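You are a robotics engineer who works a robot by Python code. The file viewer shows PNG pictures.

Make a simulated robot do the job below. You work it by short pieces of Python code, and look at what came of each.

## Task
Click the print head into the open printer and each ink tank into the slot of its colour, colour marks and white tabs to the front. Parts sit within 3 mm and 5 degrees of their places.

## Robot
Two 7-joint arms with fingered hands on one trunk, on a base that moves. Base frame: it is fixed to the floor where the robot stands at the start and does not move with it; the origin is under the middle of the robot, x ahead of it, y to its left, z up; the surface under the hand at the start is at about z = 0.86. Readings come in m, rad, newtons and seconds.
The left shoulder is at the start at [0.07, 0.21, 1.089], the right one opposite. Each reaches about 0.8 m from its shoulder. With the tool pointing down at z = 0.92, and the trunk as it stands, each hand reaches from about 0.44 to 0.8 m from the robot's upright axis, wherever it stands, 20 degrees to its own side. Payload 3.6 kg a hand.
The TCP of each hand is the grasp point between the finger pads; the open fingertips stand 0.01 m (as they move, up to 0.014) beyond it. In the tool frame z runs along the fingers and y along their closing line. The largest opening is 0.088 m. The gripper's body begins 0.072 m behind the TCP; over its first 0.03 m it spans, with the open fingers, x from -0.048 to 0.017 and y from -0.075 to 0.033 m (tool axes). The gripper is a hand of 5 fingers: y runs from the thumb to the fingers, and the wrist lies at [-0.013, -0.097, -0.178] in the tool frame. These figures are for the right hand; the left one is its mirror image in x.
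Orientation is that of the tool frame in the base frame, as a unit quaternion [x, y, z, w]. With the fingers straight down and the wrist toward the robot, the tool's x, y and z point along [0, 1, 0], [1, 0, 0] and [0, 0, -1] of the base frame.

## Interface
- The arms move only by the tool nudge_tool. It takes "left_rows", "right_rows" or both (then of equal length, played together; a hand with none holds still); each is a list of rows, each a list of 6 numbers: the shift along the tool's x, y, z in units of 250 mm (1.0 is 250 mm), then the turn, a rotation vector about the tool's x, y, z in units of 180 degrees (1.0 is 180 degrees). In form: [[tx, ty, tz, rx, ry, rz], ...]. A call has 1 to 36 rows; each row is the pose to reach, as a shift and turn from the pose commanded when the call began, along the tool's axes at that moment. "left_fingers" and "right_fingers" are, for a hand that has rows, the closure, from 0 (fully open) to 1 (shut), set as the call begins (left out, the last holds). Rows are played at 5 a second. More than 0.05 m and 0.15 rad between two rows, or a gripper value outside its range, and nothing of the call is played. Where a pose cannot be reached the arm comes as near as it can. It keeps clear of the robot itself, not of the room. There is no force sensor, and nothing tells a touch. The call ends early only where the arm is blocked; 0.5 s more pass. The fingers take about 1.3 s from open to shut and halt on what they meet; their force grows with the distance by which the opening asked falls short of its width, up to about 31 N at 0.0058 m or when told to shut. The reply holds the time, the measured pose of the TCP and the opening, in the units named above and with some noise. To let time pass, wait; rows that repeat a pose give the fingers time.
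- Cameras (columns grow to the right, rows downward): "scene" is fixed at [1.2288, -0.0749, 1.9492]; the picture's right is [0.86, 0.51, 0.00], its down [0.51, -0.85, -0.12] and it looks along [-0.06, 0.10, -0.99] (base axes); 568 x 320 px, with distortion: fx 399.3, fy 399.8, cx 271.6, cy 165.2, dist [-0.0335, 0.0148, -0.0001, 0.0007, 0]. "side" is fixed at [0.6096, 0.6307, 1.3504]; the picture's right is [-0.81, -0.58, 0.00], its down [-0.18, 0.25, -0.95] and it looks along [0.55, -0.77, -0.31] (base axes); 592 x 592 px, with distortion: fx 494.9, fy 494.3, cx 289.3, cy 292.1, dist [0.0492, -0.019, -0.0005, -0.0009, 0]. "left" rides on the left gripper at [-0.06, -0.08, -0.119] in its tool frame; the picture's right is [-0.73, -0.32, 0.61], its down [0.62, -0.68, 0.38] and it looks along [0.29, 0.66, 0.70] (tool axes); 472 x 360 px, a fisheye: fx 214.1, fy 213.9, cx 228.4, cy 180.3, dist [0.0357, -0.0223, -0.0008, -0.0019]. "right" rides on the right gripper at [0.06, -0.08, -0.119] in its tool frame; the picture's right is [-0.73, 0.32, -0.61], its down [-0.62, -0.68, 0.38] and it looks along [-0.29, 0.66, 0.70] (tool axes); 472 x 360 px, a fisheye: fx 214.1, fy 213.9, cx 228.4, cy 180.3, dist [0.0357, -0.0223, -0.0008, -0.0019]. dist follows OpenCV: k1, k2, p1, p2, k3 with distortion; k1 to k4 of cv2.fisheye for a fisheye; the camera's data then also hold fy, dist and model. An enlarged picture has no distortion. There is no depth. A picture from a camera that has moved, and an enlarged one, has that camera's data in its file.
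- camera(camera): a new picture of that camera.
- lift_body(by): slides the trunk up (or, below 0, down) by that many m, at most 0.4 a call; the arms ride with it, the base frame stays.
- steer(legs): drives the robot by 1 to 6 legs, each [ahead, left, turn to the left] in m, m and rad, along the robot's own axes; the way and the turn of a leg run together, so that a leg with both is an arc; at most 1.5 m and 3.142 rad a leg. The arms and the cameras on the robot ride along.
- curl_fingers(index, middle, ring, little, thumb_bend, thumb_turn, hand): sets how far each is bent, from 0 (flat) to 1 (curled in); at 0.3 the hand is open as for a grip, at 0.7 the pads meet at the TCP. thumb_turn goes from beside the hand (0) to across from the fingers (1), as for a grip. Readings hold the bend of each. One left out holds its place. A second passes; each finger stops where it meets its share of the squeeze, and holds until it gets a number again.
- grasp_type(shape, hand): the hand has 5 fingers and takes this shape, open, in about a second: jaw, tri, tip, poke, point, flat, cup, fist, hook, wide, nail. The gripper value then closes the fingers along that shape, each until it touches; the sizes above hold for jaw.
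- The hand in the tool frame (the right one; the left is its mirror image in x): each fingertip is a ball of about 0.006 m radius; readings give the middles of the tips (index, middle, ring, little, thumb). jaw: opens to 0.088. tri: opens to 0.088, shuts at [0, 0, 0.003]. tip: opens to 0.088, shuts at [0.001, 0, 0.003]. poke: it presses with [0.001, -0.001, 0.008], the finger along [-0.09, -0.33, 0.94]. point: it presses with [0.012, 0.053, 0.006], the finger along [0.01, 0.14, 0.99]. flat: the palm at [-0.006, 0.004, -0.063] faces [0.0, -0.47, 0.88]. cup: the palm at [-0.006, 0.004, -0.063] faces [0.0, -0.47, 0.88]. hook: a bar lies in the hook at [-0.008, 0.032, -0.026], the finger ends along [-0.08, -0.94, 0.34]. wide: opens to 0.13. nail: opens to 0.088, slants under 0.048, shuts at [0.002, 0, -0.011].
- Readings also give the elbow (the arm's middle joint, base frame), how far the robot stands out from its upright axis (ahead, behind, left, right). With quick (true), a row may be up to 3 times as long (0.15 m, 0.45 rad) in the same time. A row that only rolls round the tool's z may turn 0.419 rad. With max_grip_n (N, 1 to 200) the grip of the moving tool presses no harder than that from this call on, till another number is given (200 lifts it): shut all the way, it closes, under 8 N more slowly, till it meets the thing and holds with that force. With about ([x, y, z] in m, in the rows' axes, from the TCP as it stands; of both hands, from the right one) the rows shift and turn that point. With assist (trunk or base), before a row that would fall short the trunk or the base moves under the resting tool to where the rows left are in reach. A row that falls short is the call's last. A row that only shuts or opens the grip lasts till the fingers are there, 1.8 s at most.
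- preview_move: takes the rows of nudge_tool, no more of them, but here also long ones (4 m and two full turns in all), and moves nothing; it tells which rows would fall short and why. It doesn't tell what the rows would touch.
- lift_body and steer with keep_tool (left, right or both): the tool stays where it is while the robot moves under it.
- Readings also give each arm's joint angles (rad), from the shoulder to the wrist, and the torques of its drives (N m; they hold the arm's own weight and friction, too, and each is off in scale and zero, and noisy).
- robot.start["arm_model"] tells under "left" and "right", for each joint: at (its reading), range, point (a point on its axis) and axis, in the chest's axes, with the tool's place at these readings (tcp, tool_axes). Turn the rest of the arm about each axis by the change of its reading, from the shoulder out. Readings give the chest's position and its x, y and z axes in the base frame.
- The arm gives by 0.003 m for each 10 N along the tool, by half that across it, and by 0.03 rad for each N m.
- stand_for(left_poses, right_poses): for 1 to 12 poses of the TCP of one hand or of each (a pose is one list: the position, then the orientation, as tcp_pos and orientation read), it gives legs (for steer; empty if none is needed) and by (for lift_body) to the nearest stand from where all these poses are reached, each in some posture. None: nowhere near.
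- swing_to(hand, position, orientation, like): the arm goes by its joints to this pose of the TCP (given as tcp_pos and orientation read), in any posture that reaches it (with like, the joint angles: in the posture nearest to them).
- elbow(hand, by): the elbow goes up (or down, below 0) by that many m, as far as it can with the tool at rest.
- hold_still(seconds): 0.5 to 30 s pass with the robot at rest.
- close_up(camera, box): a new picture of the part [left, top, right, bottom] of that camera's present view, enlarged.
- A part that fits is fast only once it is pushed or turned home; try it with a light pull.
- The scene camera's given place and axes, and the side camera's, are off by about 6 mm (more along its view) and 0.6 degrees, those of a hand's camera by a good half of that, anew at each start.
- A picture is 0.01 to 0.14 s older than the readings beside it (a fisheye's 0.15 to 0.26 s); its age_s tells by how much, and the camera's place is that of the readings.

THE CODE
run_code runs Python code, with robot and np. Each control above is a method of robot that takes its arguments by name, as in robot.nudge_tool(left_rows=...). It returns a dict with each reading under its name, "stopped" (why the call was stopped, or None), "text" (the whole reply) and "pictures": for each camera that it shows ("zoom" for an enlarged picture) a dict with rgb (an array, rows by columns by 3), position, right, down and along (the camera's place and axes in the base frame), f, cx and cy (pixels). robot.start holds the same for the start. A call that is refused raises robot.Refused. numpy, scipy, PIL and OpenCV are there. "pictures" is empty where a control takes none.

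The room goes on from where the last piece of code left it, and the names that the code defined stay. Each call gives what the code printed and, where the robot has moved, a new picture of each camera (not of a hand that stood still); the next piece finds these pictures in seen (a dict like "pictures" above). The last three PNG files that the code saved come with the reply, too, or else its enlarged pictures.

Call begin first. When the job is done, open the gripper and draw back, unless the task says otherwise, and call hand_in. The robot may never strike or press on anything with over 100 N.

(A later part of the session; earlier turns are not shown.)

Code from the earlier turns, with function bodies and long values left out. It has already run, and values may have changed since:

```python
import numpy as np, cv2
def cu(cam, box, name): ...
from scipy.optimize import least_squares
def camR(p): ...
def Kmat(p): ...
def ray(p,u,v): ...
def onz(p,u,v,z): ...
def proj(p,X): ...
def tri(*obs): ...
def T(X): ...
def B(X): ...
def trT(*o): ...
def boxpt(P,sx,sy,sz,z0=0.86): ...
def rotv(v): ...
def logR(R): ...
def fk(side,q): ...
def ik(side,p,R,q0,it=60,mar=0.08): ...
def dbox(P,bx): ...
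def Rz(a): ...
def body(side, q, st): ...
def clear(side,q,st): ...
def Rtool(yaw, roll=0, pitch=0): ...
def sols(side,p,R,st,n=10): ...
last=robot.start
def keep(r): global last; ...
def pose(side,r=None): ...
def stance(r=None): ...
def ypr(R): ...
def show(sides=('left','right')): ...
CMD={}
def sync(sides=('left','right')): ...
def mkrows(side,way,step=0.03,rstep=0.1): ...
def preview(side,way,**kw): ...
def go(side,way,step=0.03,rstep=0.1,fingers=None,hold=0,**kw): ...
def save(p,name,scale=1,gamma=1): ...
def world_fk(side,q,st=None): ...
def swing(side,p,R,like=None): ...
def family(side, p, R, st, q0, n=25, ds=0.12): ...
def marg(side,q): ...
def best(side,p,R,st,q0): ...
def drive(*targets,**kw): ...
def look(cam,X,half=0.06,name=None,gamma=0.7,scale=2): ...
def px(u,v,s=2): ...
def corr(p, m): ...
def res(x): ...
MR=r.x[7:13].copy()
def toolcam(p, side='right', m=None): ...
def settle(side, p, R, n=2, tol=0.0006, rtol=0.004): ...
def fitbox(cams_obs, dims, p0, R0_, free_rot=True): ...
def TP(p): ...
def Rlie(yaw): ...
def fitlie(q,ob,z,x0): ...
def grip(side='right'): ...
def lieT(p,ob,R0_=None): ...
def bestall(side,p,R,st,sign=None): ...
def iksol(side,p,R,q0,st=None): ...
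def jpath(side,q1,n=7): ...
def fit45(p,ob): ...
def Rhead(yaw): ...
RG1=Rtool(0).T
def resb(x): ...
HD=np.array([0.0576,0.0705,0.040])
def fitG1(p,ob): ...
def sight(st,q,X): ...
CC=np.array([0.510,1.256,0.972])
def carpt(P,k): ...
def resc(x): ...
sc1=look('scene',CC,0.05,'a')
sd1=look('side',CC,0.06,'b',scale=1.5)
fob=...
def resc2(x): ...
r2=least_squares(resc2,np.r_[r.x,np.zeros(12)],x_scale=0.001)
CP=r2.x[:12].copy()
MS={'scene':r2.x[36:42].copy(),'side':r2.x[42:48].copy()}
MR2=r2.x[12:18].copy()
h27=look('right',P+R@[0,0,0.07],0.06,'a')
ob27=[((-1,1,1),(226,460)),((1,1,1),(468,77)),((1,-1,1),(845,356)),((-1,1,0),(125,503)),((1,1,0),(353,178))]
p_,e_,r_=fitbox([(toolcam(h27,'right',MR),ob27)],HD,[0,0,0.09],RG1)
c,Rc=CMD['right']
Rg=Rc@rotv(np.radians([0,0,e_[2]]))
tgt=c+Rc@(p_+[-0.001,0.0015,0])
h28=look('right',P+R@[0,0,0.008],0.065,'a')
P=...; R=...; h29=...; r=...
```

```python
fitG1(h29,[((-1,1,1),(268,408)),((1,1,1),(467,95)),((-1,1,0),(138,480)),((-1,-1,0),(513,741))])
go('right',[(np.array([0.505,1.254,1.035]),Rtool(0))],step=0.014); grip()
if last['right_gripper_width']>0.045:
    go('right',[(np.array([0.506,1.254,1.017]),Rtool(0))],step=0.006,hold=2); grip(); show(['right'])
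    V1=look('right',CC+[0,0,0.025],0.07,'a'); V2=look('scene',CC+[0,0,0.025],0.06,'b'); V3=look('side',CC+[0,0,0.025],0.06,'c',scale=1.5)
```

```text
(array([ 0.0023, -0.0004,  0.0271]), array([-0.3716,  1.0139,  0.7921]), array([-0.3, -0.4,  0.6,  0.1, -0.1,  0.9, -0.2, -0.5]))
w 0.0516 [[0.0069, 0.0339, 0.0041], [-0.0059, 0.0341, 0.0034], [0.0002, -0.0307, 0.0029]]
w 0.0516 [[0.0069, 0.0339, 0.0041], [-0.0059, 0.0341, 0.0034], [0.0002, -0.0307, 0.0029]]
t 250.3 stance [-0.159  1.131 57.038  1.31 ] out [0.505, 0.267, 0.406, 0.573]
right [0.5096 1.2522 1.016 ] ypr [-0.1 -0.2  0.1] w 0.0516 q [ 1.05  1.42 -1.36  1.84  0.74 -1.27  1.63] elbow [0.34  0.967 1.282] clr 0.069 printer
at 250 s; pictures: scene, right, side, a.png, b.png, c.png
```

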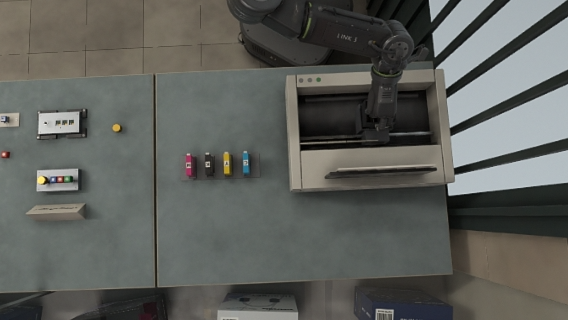

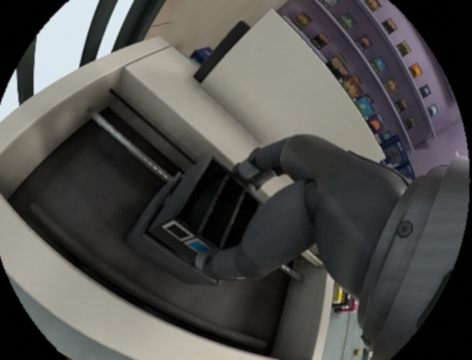

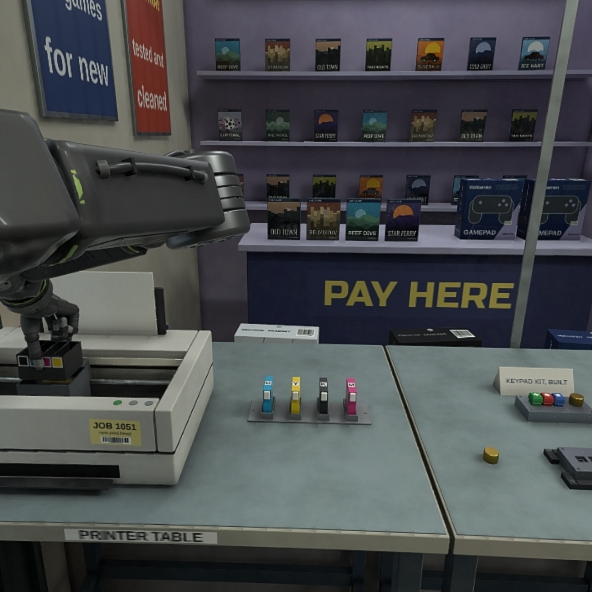

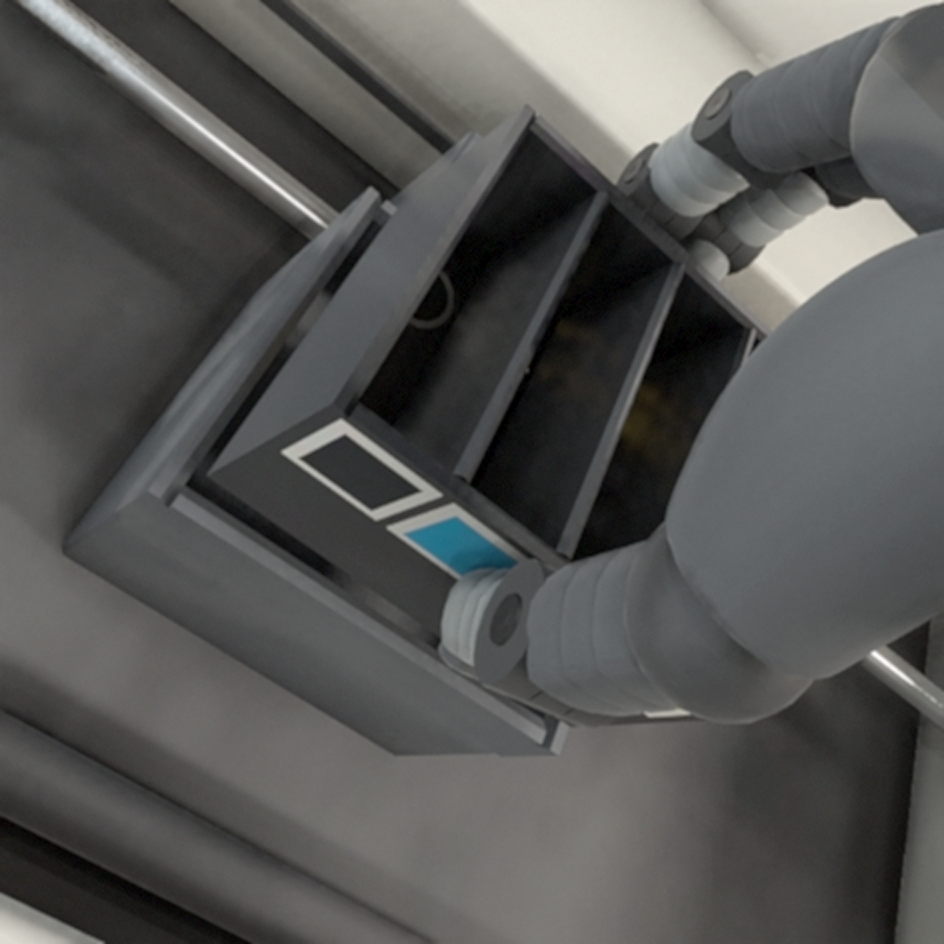

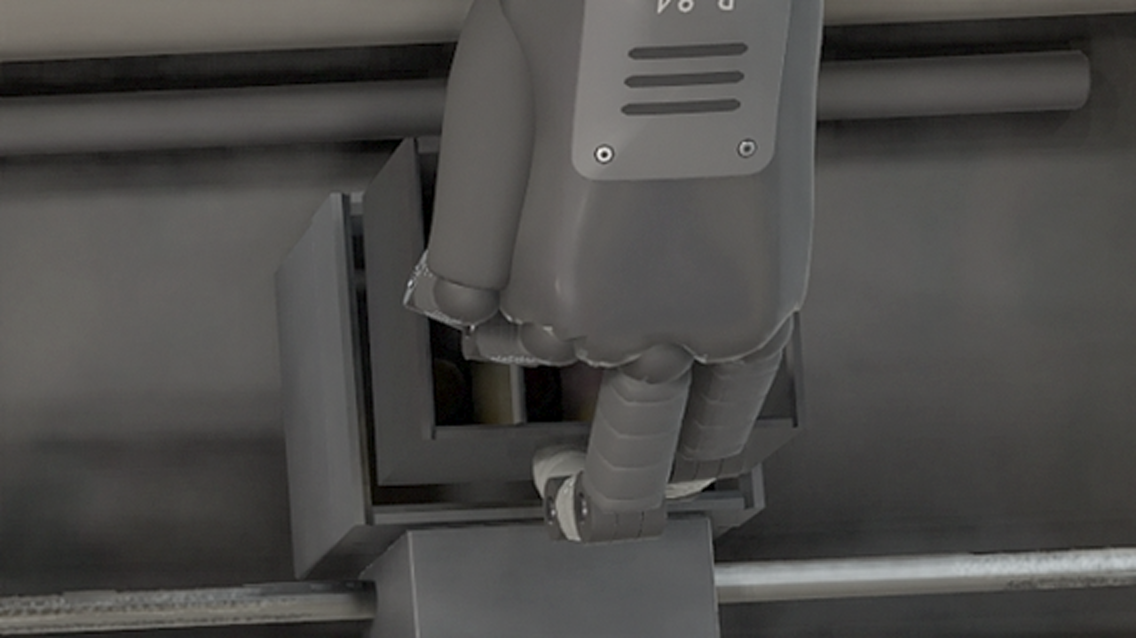

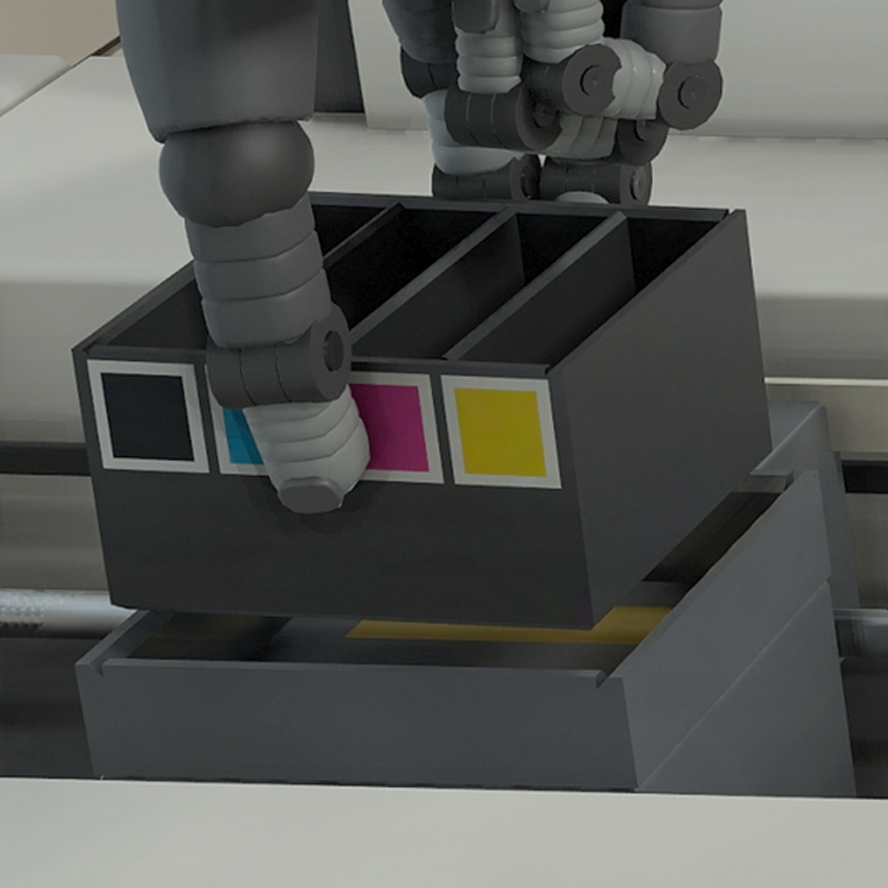

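```python
def headpt(y,s,d=None):
    d=HD if d is None else d
    return y[:3]+rotv(y[3:6])@(np.array(s)*d*[.5,.5,1])
def basecorr(p):
    return corr(p,MR2) if p['cam']=='right' else corr(p,MS[p['cam']])
def fitrel(views,y0,dims=True):
    def f(x):
        out=[]; d=HD+x[6:9]
        for i,(p,s,cobs,hob) in enumerate(views):
            e=x[9+6*i:15+6*i]; q=TP(corr(basecorr(p),e)); hand=p['cam']=='right'
            for k,uv in cobs.items(): out+=list((proj(q,carpt(CP,k))[0]-px(*uv,s))/0.7)
            for k,uv in hob: out+=list((proj(q,headpt(x,k,d))[0]-px(*uv,s))/0.7)
            out+=list(e[:3]/(0.0015 if hand else 0.0003))+list(e[3:]/(0.005 if hand else 0.0003))
        return np.r_[out,x[6:9]/(0.0005 if dims else 1e-6)]
    r=least_squares(f,np.r_[y0,np.zeros(3+6*len(views))],x_scale=0.001); x=r.x
    print('offset to pocket (mm)',np.round((x[:3]-[CP[0],CP[1],CP[5]])*1e3,2),'(z over rim) turn deg',np.round(np.degrees(x[3:6]-[0,0,CP[2]]),2),'dims',HD+x[6:9],'max res',np.round(np.abs(r.fun).max(),1))
    return x,r.fun
vs=[(V1,2,dict(FL=(149,492),BL=(370,186),FR=(557,754)),[((-1,1,1),(335,404)),((1,1,1),(527,104)),((-1,1,0),(207,474))]),
(V2,2,dict(FR=(330,194),BR=(365,525),BL=(764,508)),[((-1,-1,1),(404,139)),((1,-1,1),(422,439)),((1,1,1),(804,428)),((1,-1,0),(378,484)),((-1,-1,0),(363,196))]),
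(V3,1.5,dict(FL=(75,664),FR=(623,679),BR=(818,471)),[((-1,1,1),(72,349)),((-1,-1,1),(563,373)),((1,-1,1),(745,210)),((-1,-1,0),(593,628)),((-1,1,0),(111,604)),((1,-1,0),(773,450))])]
x,fun=fitrel(vs,[0.508,1.256,0.988,0,0,0]); print(np.round(fun,1))
_=fitrel(vs[1:],[0.508,1.256,0.988,0,0,0])
```

```text
offset to pocket (mm) [-1.41 -0.53  7.26] (z over rim) turn deg [ 1.16  0.14 -1.01] dims [0.0577 0.0711 0.0402] max res 6.3
[-1.2 -1.  -0.6  0.1  1.  -0.  -0.6 -0.4  0.7  1.2  0.8  0.2 -0.5 -0.6 -0.1 -0.5  0.2  0.5  1.3 -0.3 -6.3  0.9  1.   0.   1.1 -1.   0.4  0.1  1.7
 -0.7  0.6  1.  -0.2 -0.3 -0.3 -0.3 -0.4  0.3 -0.3  0.1 -0.   1.2 -0.7 -0.8 -0.7 -0.9  0.3  0.3 -0.4 -0.1  1.2  0.3  0.6 -0.1  0.1 -0.4 -0.5  0.5
 -0.1  0.1  0.1 -0.1 -0.  -0.1  0.3  1.1  0.3]
offset to pocket (mm) [-1.47 -0.63  7.3 ] (z over rim) turn deg [ 1.14  0.12 -1.05] dims [0.0577 0.071  0.0401] max res 6.1
at 250 s; pictures: none, as the robot has not moved
```

```python
vs[1][2]['BR']=(355,526)
x,fun=fitrel(vs,[0.508,1.256,0.988,0,0,0])
def align(x,target,Rt=None,step=0.003,**kw):
    # move the tool so that the held part (pose x) comes to the target
    Rt=Rz(CP[2]) if Rt is None else Rt
    c,Rc=CMD['right']; P,_=pose('right'); dR=Rt@rotv(x[3:6]).T
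    newc=c+(np.array(target)-x[:3])+(dR-np.eye(3))@(P-x[:3])
    return go('right',[(newc,dR@Rc)],step=step,hold=2,**kw)
align(x,[CP[0],CP[1],CP[5]+0.002]); show(['right']); grip()
V1=look('right',CC+[0,0,0.022],0.07,'a'); V2=look('scene',CC+[0,0,0.02],0.055,'b'); V3=look('side',CC+[0,0,0.022],0.06,'c',scale=1.5)
```

```text
offset to pocket (mm) [-1.35 -0.39  7.25] (z over rim) turn deg [ 1.16  0.13 -0.96] dims [0.0577 0.071  0.0402] max res 1.3
t 251.2 stance [-0.159  1.131 57.038  1.31 ] out [0.508, 0.267, 0.406, 0.572]
right [0.5086 1.2533 1.0096] ypr [ 0.8 -1.3 -0.2] w 0.0516 q [ 1.04  1.4  -1.37  1.82  0.72 -1.26  1.62] elbow [0.342 0.973 1.274] clr 0.064 printer
w 0.0516 [[0.0069, 0.0339, 0.0041], [-0.0067, 0.034, 0.0028], [0.0002, -0.0307, 0.0029]]
at 251 s; pictures: scene, right, side, a.png, b.png, c.png
```

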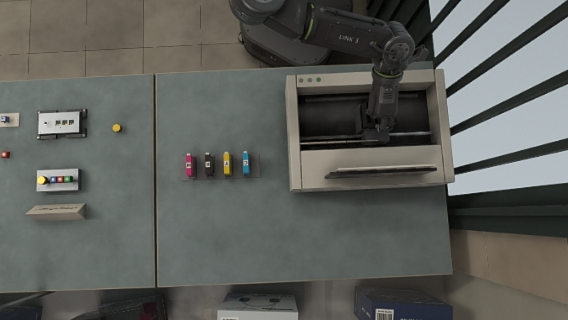

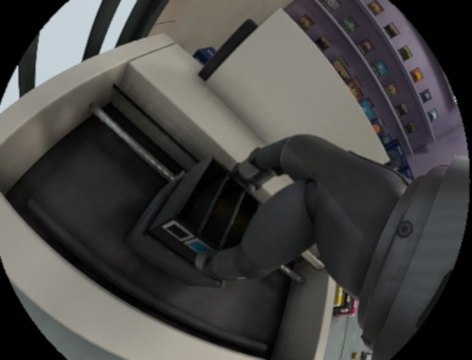

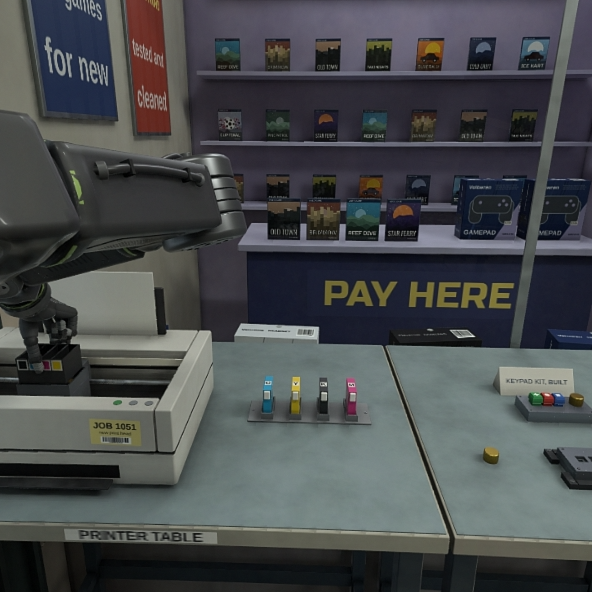

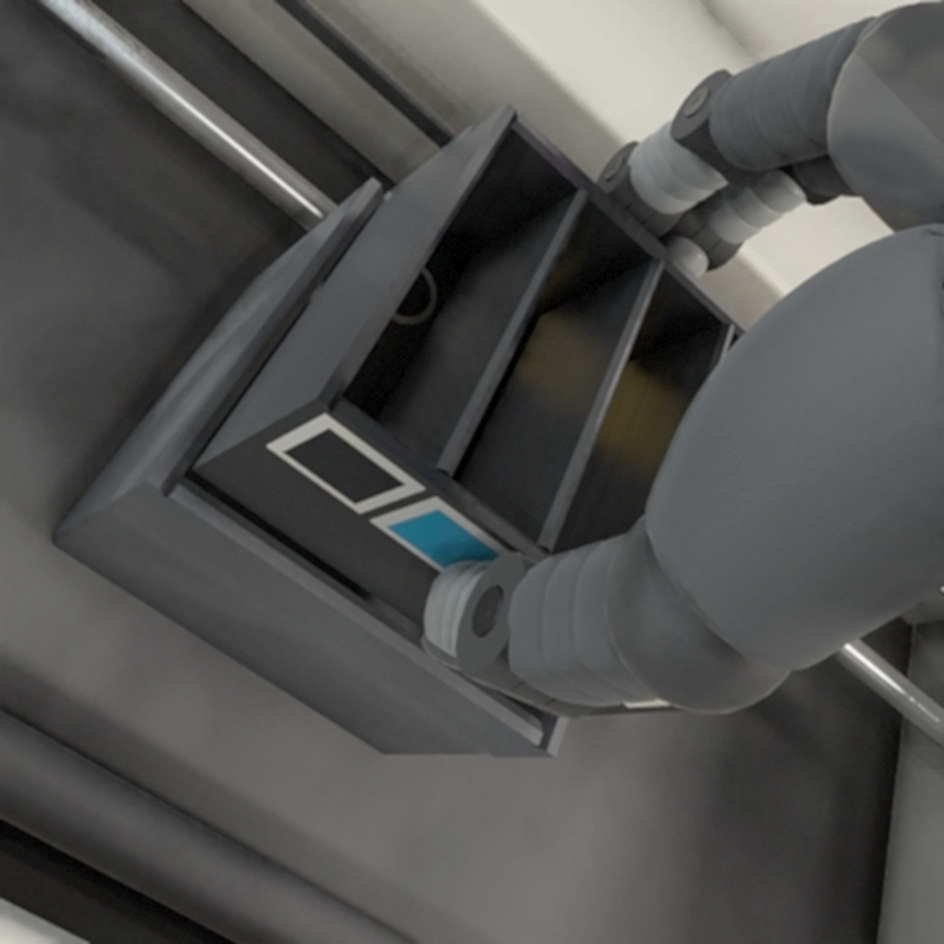

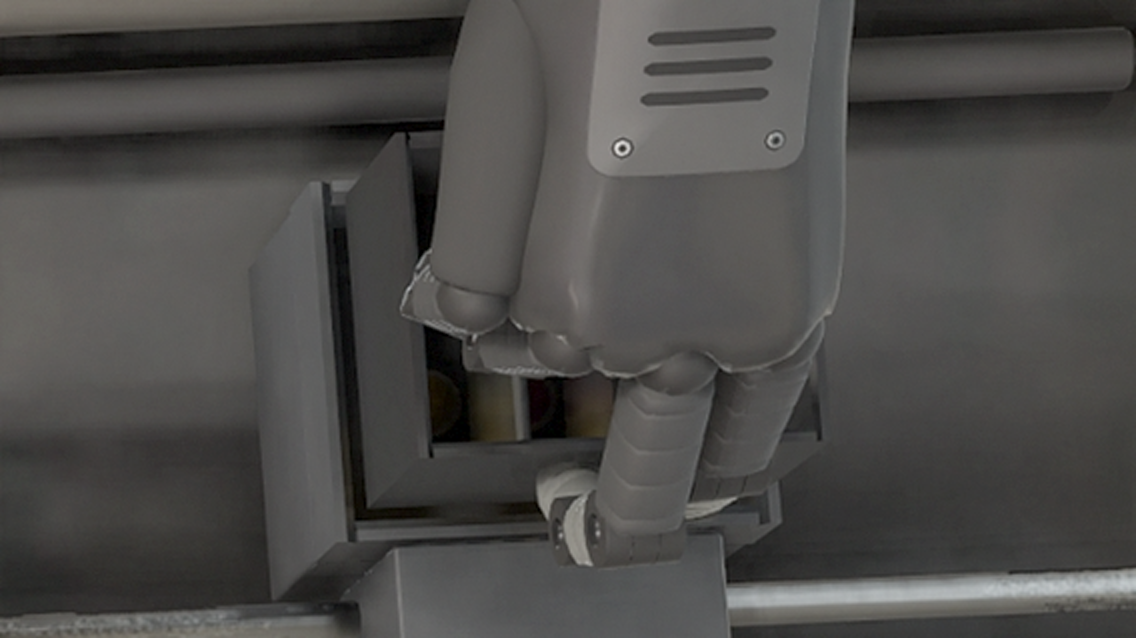

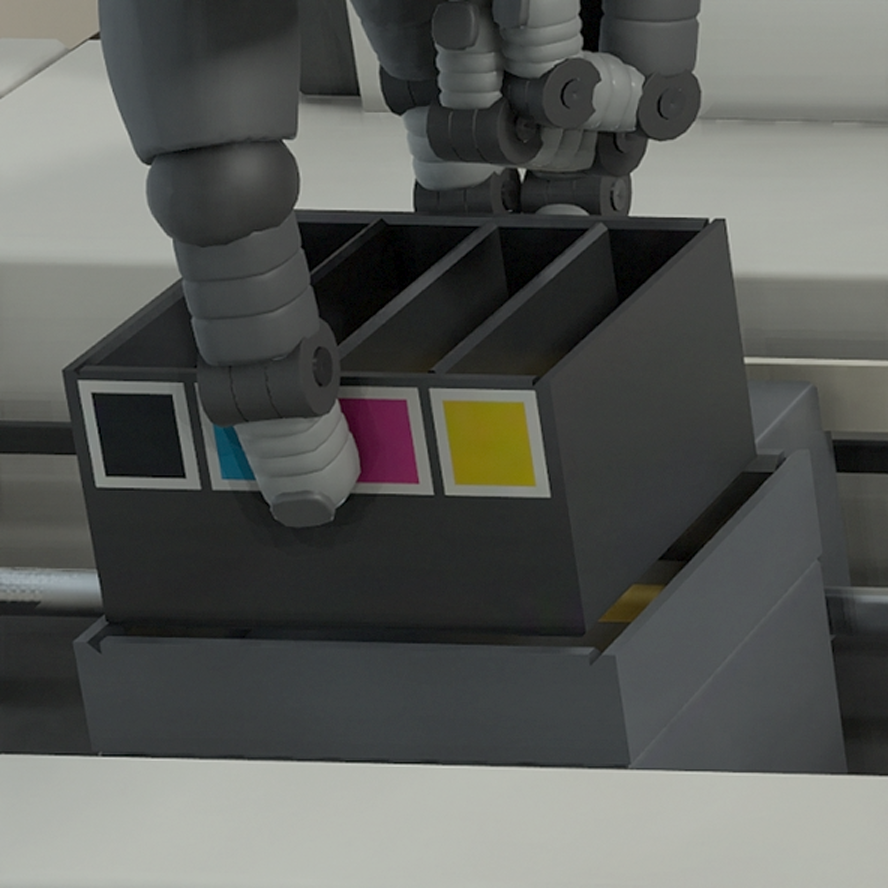

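```python
vs=[(V1,2,dict(FL=(146,481),BL=(372,177),FR=(555,757)),[((-1,1,1),(322,400)),((1,1,1),(508,103)),((-1,1,0),(193,467))]),
(V2,2,dict(FR=(308,182),BR=(336,543),BL=(781,523)),[((-1,-1,1),(393,133)),((1,-1,1),(419,458)),((1,1,1),(828,441)),((1,-1,0),(367,508)),((-1,-1,0),(346,196))]),
(V3,1.5,dict(FL=(73,642),FR=(615,656),BR=(808,449)),[((-1,1,1),(63,370)),((-1,-1,1),(548,386)),((1,-1,1),(724,218)),((-1,-1,0),(584,635)),((-1,1,0),(106,622)),((1,-1,0),(755,456))])]
x,fun=fitrel(vs,[0.508,1.256,0.982,0,0,0])
```

```text
offset to pocket (mm) [-0.89  1.2   1.7 ] (z over rim) turn deg [ 0.43 -0.33 -0.18] dims [0.0577 0.0707 0.0403] max res 2.4
at 251 s; pictures: none, as the robot has not moved
```

```python
align(x,[CP[0],CP[1],CP[5]+0.0005]); show(['right']); grip()
c0,Rc=CMD['right']; P0,_=pose('right')
for dz in (0.003,0.006,0.009):
    go('right',[(c0-[0,0,dz],Rc)],step=0.0015,hold=1); P,R=pose('right'); print(dz,(P-P0)*1e3,np.round(ypr(R),2),last['right_joint torques']); grip()
V2=look('scene',CC+[0,0,0.02],0.055,'b'); V3=look('side',CC+[0,0,0.018],0.06,'c',scale=1.5)
```

```text
t 251.9 stance [-0.159  1.131 57.038  1.31 ] out [0.508, 0.267, 0.406, 0.572]
right [0.51   1.2544 1.0076] ypr [ 1.4 -1.7 -0.2] w 0.0516 q [ 1.04  1.4  -1.37  1.82  0.72 -1.26  1.6 ] elbow [0.343 0.973 1.278] clr 0.062 printer
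w 0.0516 [[0.0077, 0.035, 0.0033], [-0.0067, 0.034, 0.0028], [0.0002, -0.0307, 0.0029]]
0.003 [ 1.5807  0.0385 -3.3   ] [ 1.39 -1.74 -0.18] [7.63, 5.52, 6.59, 0.44, -0.56, -0.01, -0.02]
w 0.0516 [[0.0077, 0.035, 0.0033], [-0.0067, 0.034, 0.0028], [0.0002, -0.0307, 0.0029]]
0.006 [-0.4892 -1.4733 -3.9   ] [ 1.36 -1.7  -0.07] [6.38, 6.0, 5.56, 0.11, -0.44, -0.2, -0.07]
w 0.0541 [[0.0081, 0.0349, 0.0036], [-0.0067, 0.034, 0.0028], [0.0002, -0.0307, 0.0029]]
0.009 [-0.8833 -0.6162 -6.1   ] [ 1.36 -1.74 -0.18] [5.55, 5.09, 4.54, 0.18, -0.1, -0.22, -0.09]
w 0.0541 [[0.0081, 0.0349, 0.0036], [-0.0067, 0.034, 0.0028], [0.0002, -0.0307, 0.0029]]
at 254 s; pictures: scene, right, side, b.png, c.png
```

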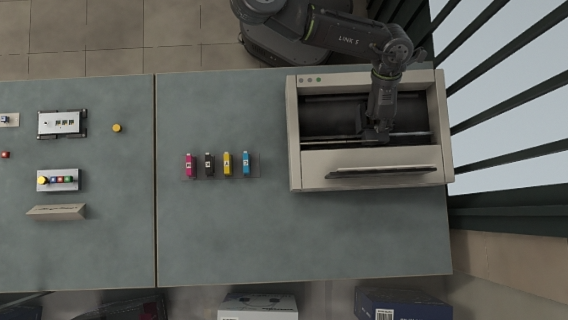

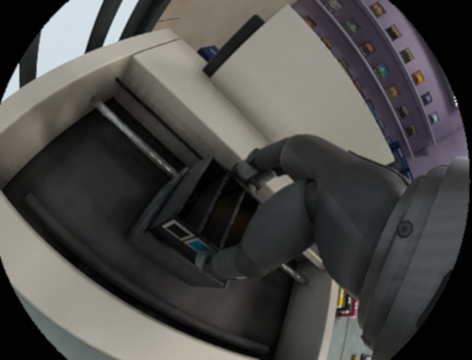

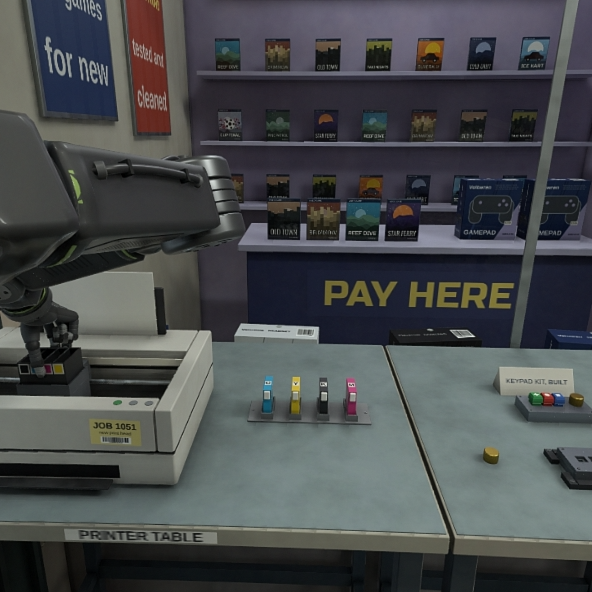

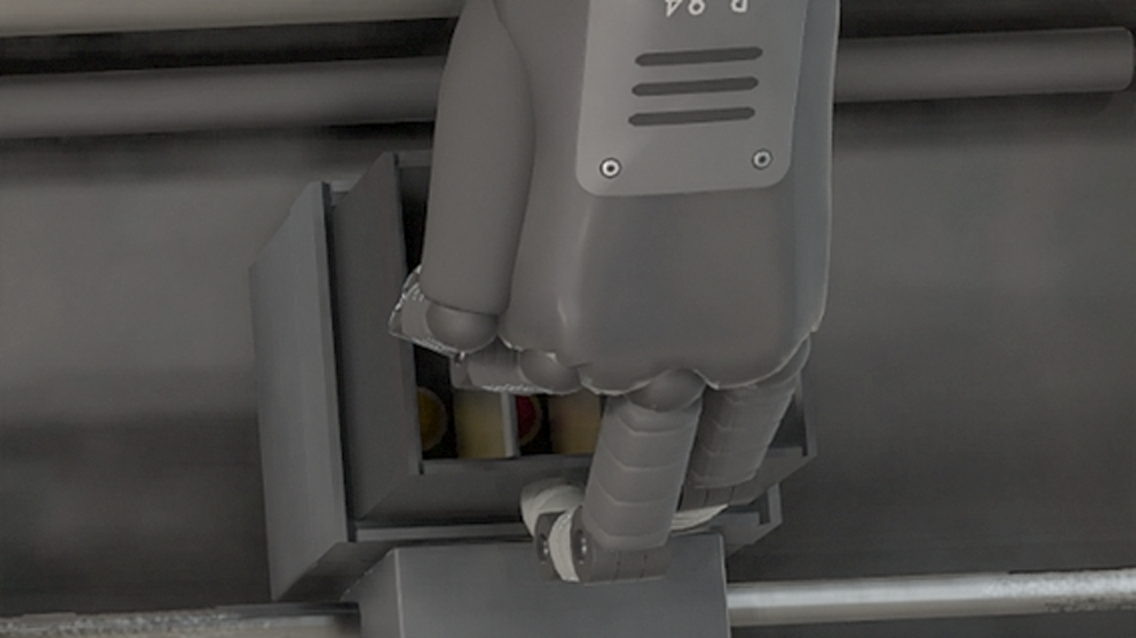

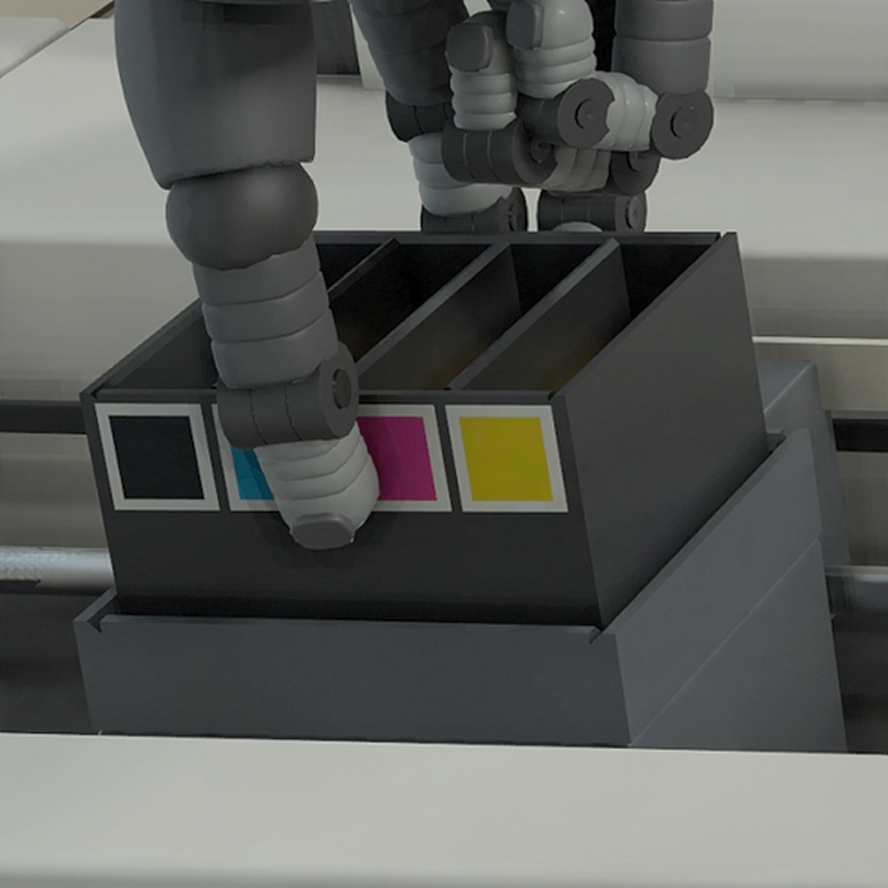

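```python
vs=[(V2,2,dict(FR=(308,182),BR=(336,543),BL=(781,523)),[((-1,-1,1),(383,153)),((1,-1,1),(410,475)),((1,1,1),(816,456))]),
(V3,1.5,dict(FL=(73,621),FR=(615,635),BR=(808,429)),[((-1,1,1),(80,396)),((-1,-1,1),(565,398)),((1,-1,1),(736,232))])]
x,fun=fitrel(vs,[0.508,1.256,0.975,0,0,0],False)
```

```text
offset to pocket (mm) [ 0.26  0.02 -5.15] (z over rim) turn deg [-0.77 -0.2   0.46] dims [0.0576 0.0705 0.04  ] max res 2.3
at 254 s; pictures: none, as the robot has not moved
```

```python
def force(r0,r1=None,side='right'):
    r1=r1 or last; q=np.array(r1[side+'_joint angles']); P,_,pts,axs=fk(side,q)
    J=np.cross(axs,P-pts); dt=np.array(r1[side+'_joint torques'])-np.array(r0[side+'_joint torques'])
    F=np.linalg.lstsq(J,dt,rcond=None)[0]; return np.round(Rz(stance()[2])@F,1)   # force of the tool on the world
rref=V1['read']
c,Rc=CMD['right']; P,_=pose('right'); dR=Rz(CP[2])@rotv(x[3:6]).T
c1=c+(dR-np.eye(3))@(P-x[:3]); R1=dR@Rc
for dz in (0.0,0.003,0.006):
    go('right',[(c1-[0,0,dz],R1)],step=0.0015,hold=2); P,R=pose('right'); print(dz,(P-P0)*1e3,'cmd',(CMD['right'][0]-c0)*1e3,np.round(ypr(R),2),force(rref)); grip()
V2=look('scene',CC+[0,0,0.02],0.055,'b'); V3=look('side',CC+[0,0,0.018],0.06,'c',scale=1.5)
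```

```text
0.0 [-0.549  -0.8358 -6.4   ] cmd [ 0.0724 -0.3731 -9.0425] [ 0.89 -1.24  0.26] [ 0.6 -3.8 -3.3]
w 0.0541 [[0.0081, 0.0349, 0.0036], [-0.0067, 0.034, 0.0028], [0.0002, -0.0307, 0.0029]]
0.003 [ 0.5638 -1.3275 -8.3   ] cmd [  0.0724  -0.3731 -12.0425] [ 0.78 -1.1   0.34] [ 2.3 -0.9 -4.2]
w 0.0542 [[0.0067, 0.0343, 0.0037], [-0.0067, 0.034, 0.0028], [-0.0006, -0.0317, 0.002]]
0.006 [  0.2032  -1.3299 -10.8   ] cmd [  0.0724  -0.3731 -15.0425] [ 0.78 -0.99  0.3 ] [ 0.2 -1.3 -6. ]
w 0.0542 [[0.0064, 0.0349, 0.0039], [-0.0067, 0.034, 0.0028], [-0.0002, -0.0316, 0.0025]]
at 257 s; pictures: scene, right, side, b.png, c.png
```

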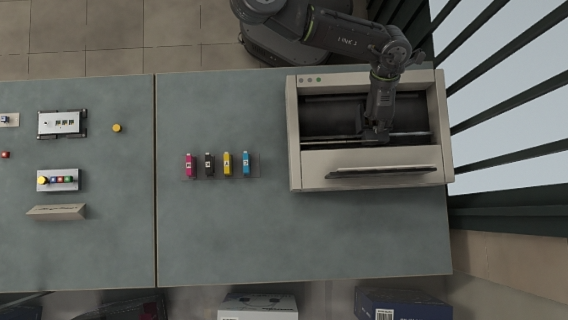

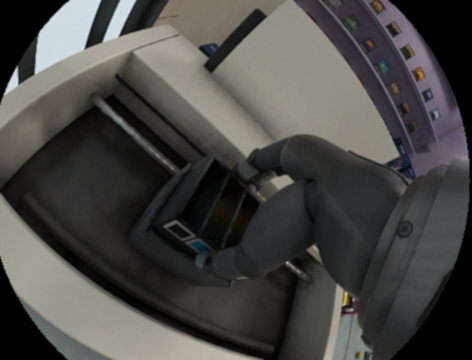

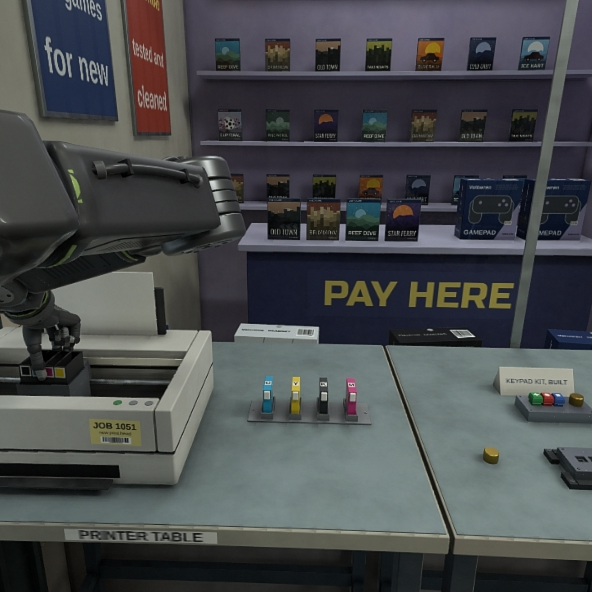

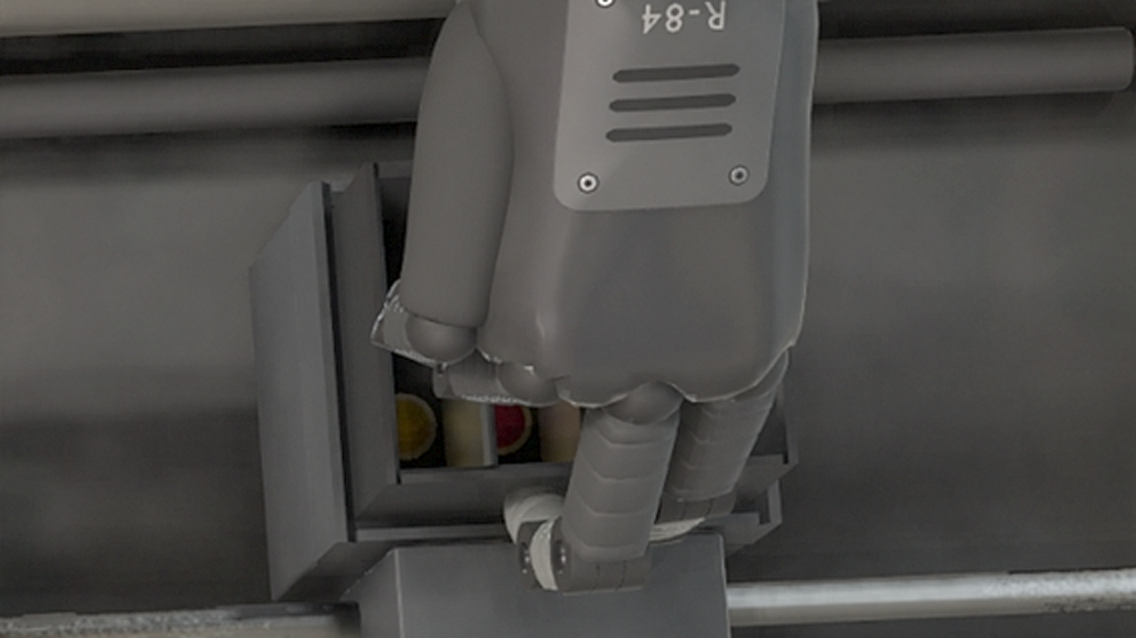

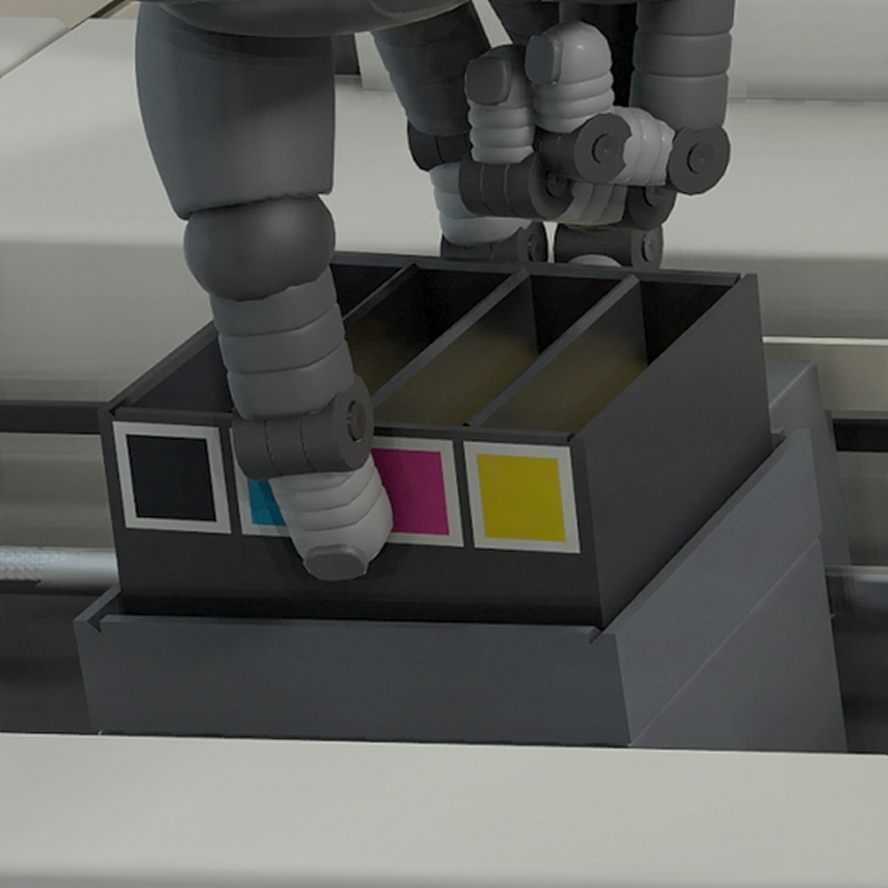

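```python
cS=dict(FR=(308,182),BR=(336,543),BL=(781,523)); cD=dict(FL=(73,621),FR=(615,635),BR=(808,429))
vs=[(V2,2,cS,[((-1,-1,1),(364,164)),((1,-1,1),(388,486)),((1,1,1),(798,463))]),
(V3,1.5,cD,[((-1,1,1),(98,408)),((-1,-1,1),(583,437)),((1,-1,1),(756,276))])]
x,fun=fitrel(vs,[0.508,1.256,0.975,0,0,0],False); print(last['chest position'])
```

```text
offset to pocket (mm) [-0.25  0.28 -9.88] (z over rim) turn deg [2.54 0.98 0.14] dims [0.0576 0.0705 0.04  ] max res 2.0
[0.8576, 0.7541, 1.311]
at 257 s; pictures: none, as the robot has not moved
```

```python
c,Rc=CMD['right']
go('right',[(c+[0,0,0.003],Rc)],step=0.0015,hold=1); print(force(rref))
go('right',[CMD['right']],fingers=0.3,hold=3); grip()
go('right',[CMD['right']],fingers=0.2,hold=3); grip(); show(['right']); print(force(rref))
V2=look('scene',CC+[0,0,0.02],0.055,'b'); V3=look('side',CC+[0,0,0.018],0.06,'c',scale=1.5)
```

```text
[-0.1 -1.9  1.2]
w 0.0623 [[0.007, 0.0358, 0.0044], [-0.0064, 0.0369, 0.0033], [0.0001, -0.0384, 0.0027]]
w 0.0706 [[0.0071, 0.0409, 0.0039], [-0.0063, 0.0409, 0.0037], [-0.0005, -0.0421, 0.0015]]
t 260.2 stance [-0.158  1.131 57.038  1.311] out [0.508, 0.267, 0.406, 0.571]
right [0.5106 1.2534 0.997 ] ypr [ 0.8 -1.1  0.3] w 0.0706 q [ 1.02  1.39 -1.37  1.8   0.72 -1.23  1.62] elbow [0.343 0.976 1.271] clr 0.051 printer
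[-0.1 -1.   0.5]
at 260 s; pictures: scene, right, side, b.png, c.png
```

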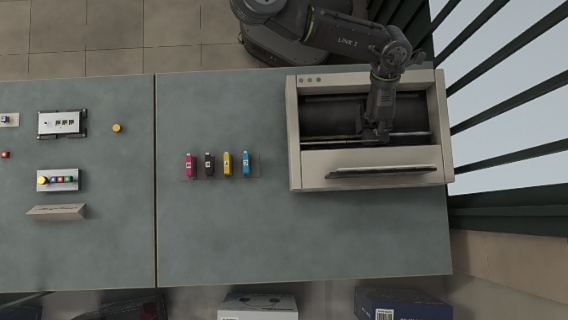

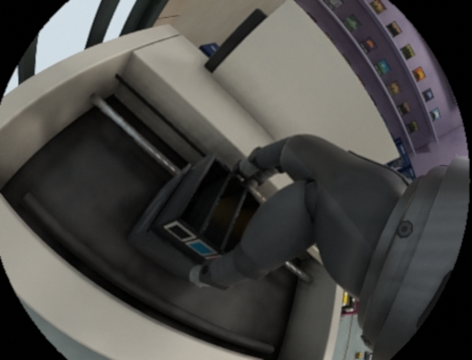

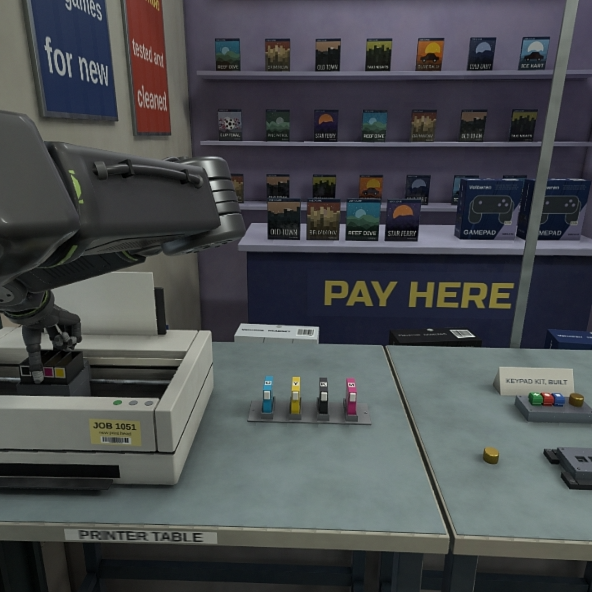

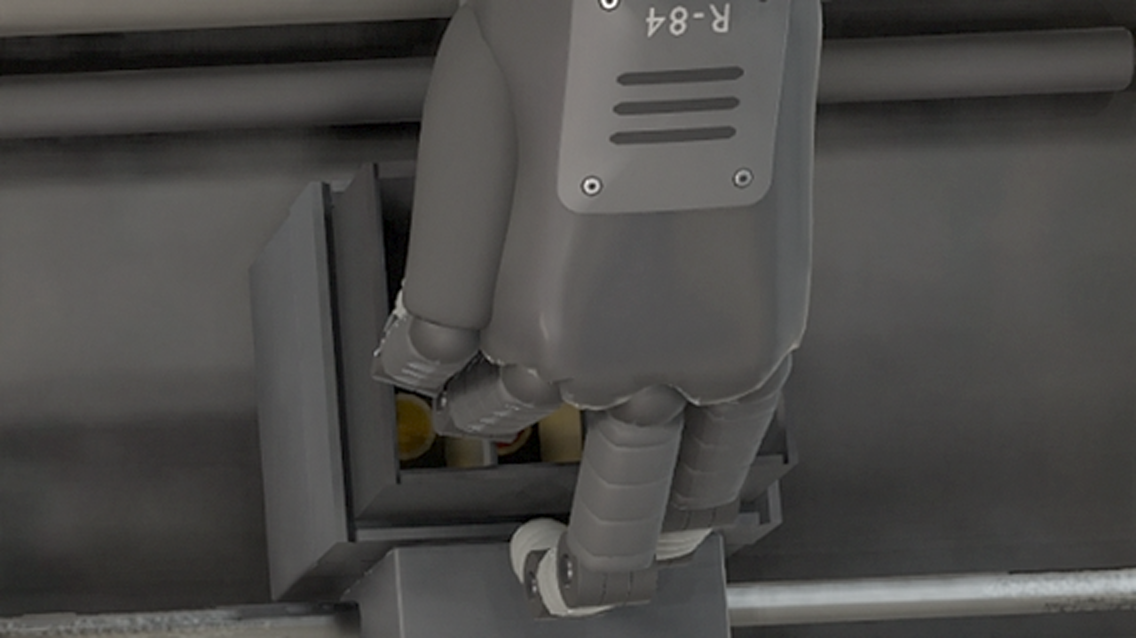

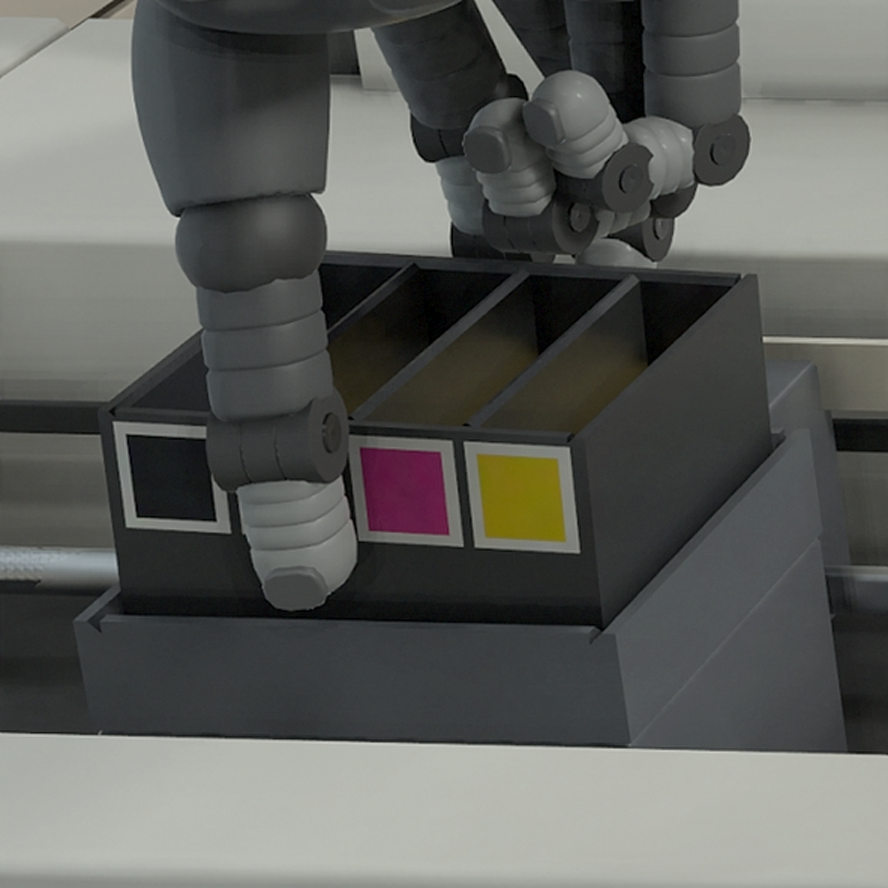

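```python
c,Rc=CMD['right']
go('right',[(c+[0,0.003,0.006],Rtool(0))],step=0.003,hold=2); show(['right'])
rref=last
go('right',[CMD['right']],fingers=1.0,hold=8,max_grip_n=25); grip(); print(force(rref))
c0,Rc=CMD['right']; P0,_=pose('right')
def headnow(tag=''):
    global V3,V2
    V3=look('side',CC+[0,0,0.018],0.06); return V3
shots=[]
for dz in (0.003,0.006,0.009):
    go('right',[(c0+[0,0.0012,-dz],Rc)],step=0.0015,hold=2); P,R=pose('right'); print(dz,(P-P0)*1e3,np.round(ypr(R),2),force(rref)); grip()
    shots.append(headnow())
V2=look('scene',CC+[0,0,0.02],0.055,'b'); save(V3,'c',1.5,0.7)
```

```text
t 261.3 stance [-0.158  1.131 57.038  1.311] out [0.509, 0.267, 0.406, 0.571]
right [0.5104 1.2557 1.0024] ypr [-0.1 -0.4 -0.1] w 0.0706 q [ 1.02  1.4  -1.36  1.81  0.71 -1.25  1.64] elbow [0.343 0.976 1.271] clr 0.057 printer
w 0.0459 [[0.007, 0.0342, 0.0033], [-0.0083, 0.0336, 0.0027], [-0.0002, -0.0305, 0.0031]]
[ 0.6  0.3 -0.2]
0.003 [-0.499  -0.0311 -0.9   ] [-0.2  -0.39 -0.12] [ 0.6  2.4 -4.1]
w 0.0457 [[0.007, 0.0342, 0.0033], [-0.0083, 0.0336, 0.0027], [-0.0013, -0.0307, 0.0027]]
0.006 [ 0.0164  1.6643 -1.    ] [-0.17 -0.32 -0.26] [ 0.5  2.5 -9. ]
w 0.0457 [[0.007, 0.0342, 0.0033], [-0.0083, 0.0336, 0.0027], [-0.0013, -0.0307, 0.0027]]
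0.009 [-0.7907  2.0748 -2.1   ] [-0.2  -0.32 -0.26] [  1.    1.1 -11.1]
w 0.0457 [[0.0067, 0.0328, 0.0029], [-0.0081, 0.034, 0.0034], [-0.0013, -0.0307, 0.0027]]
at 267 s; pictures: scene, right, side, b.png, c.png
```

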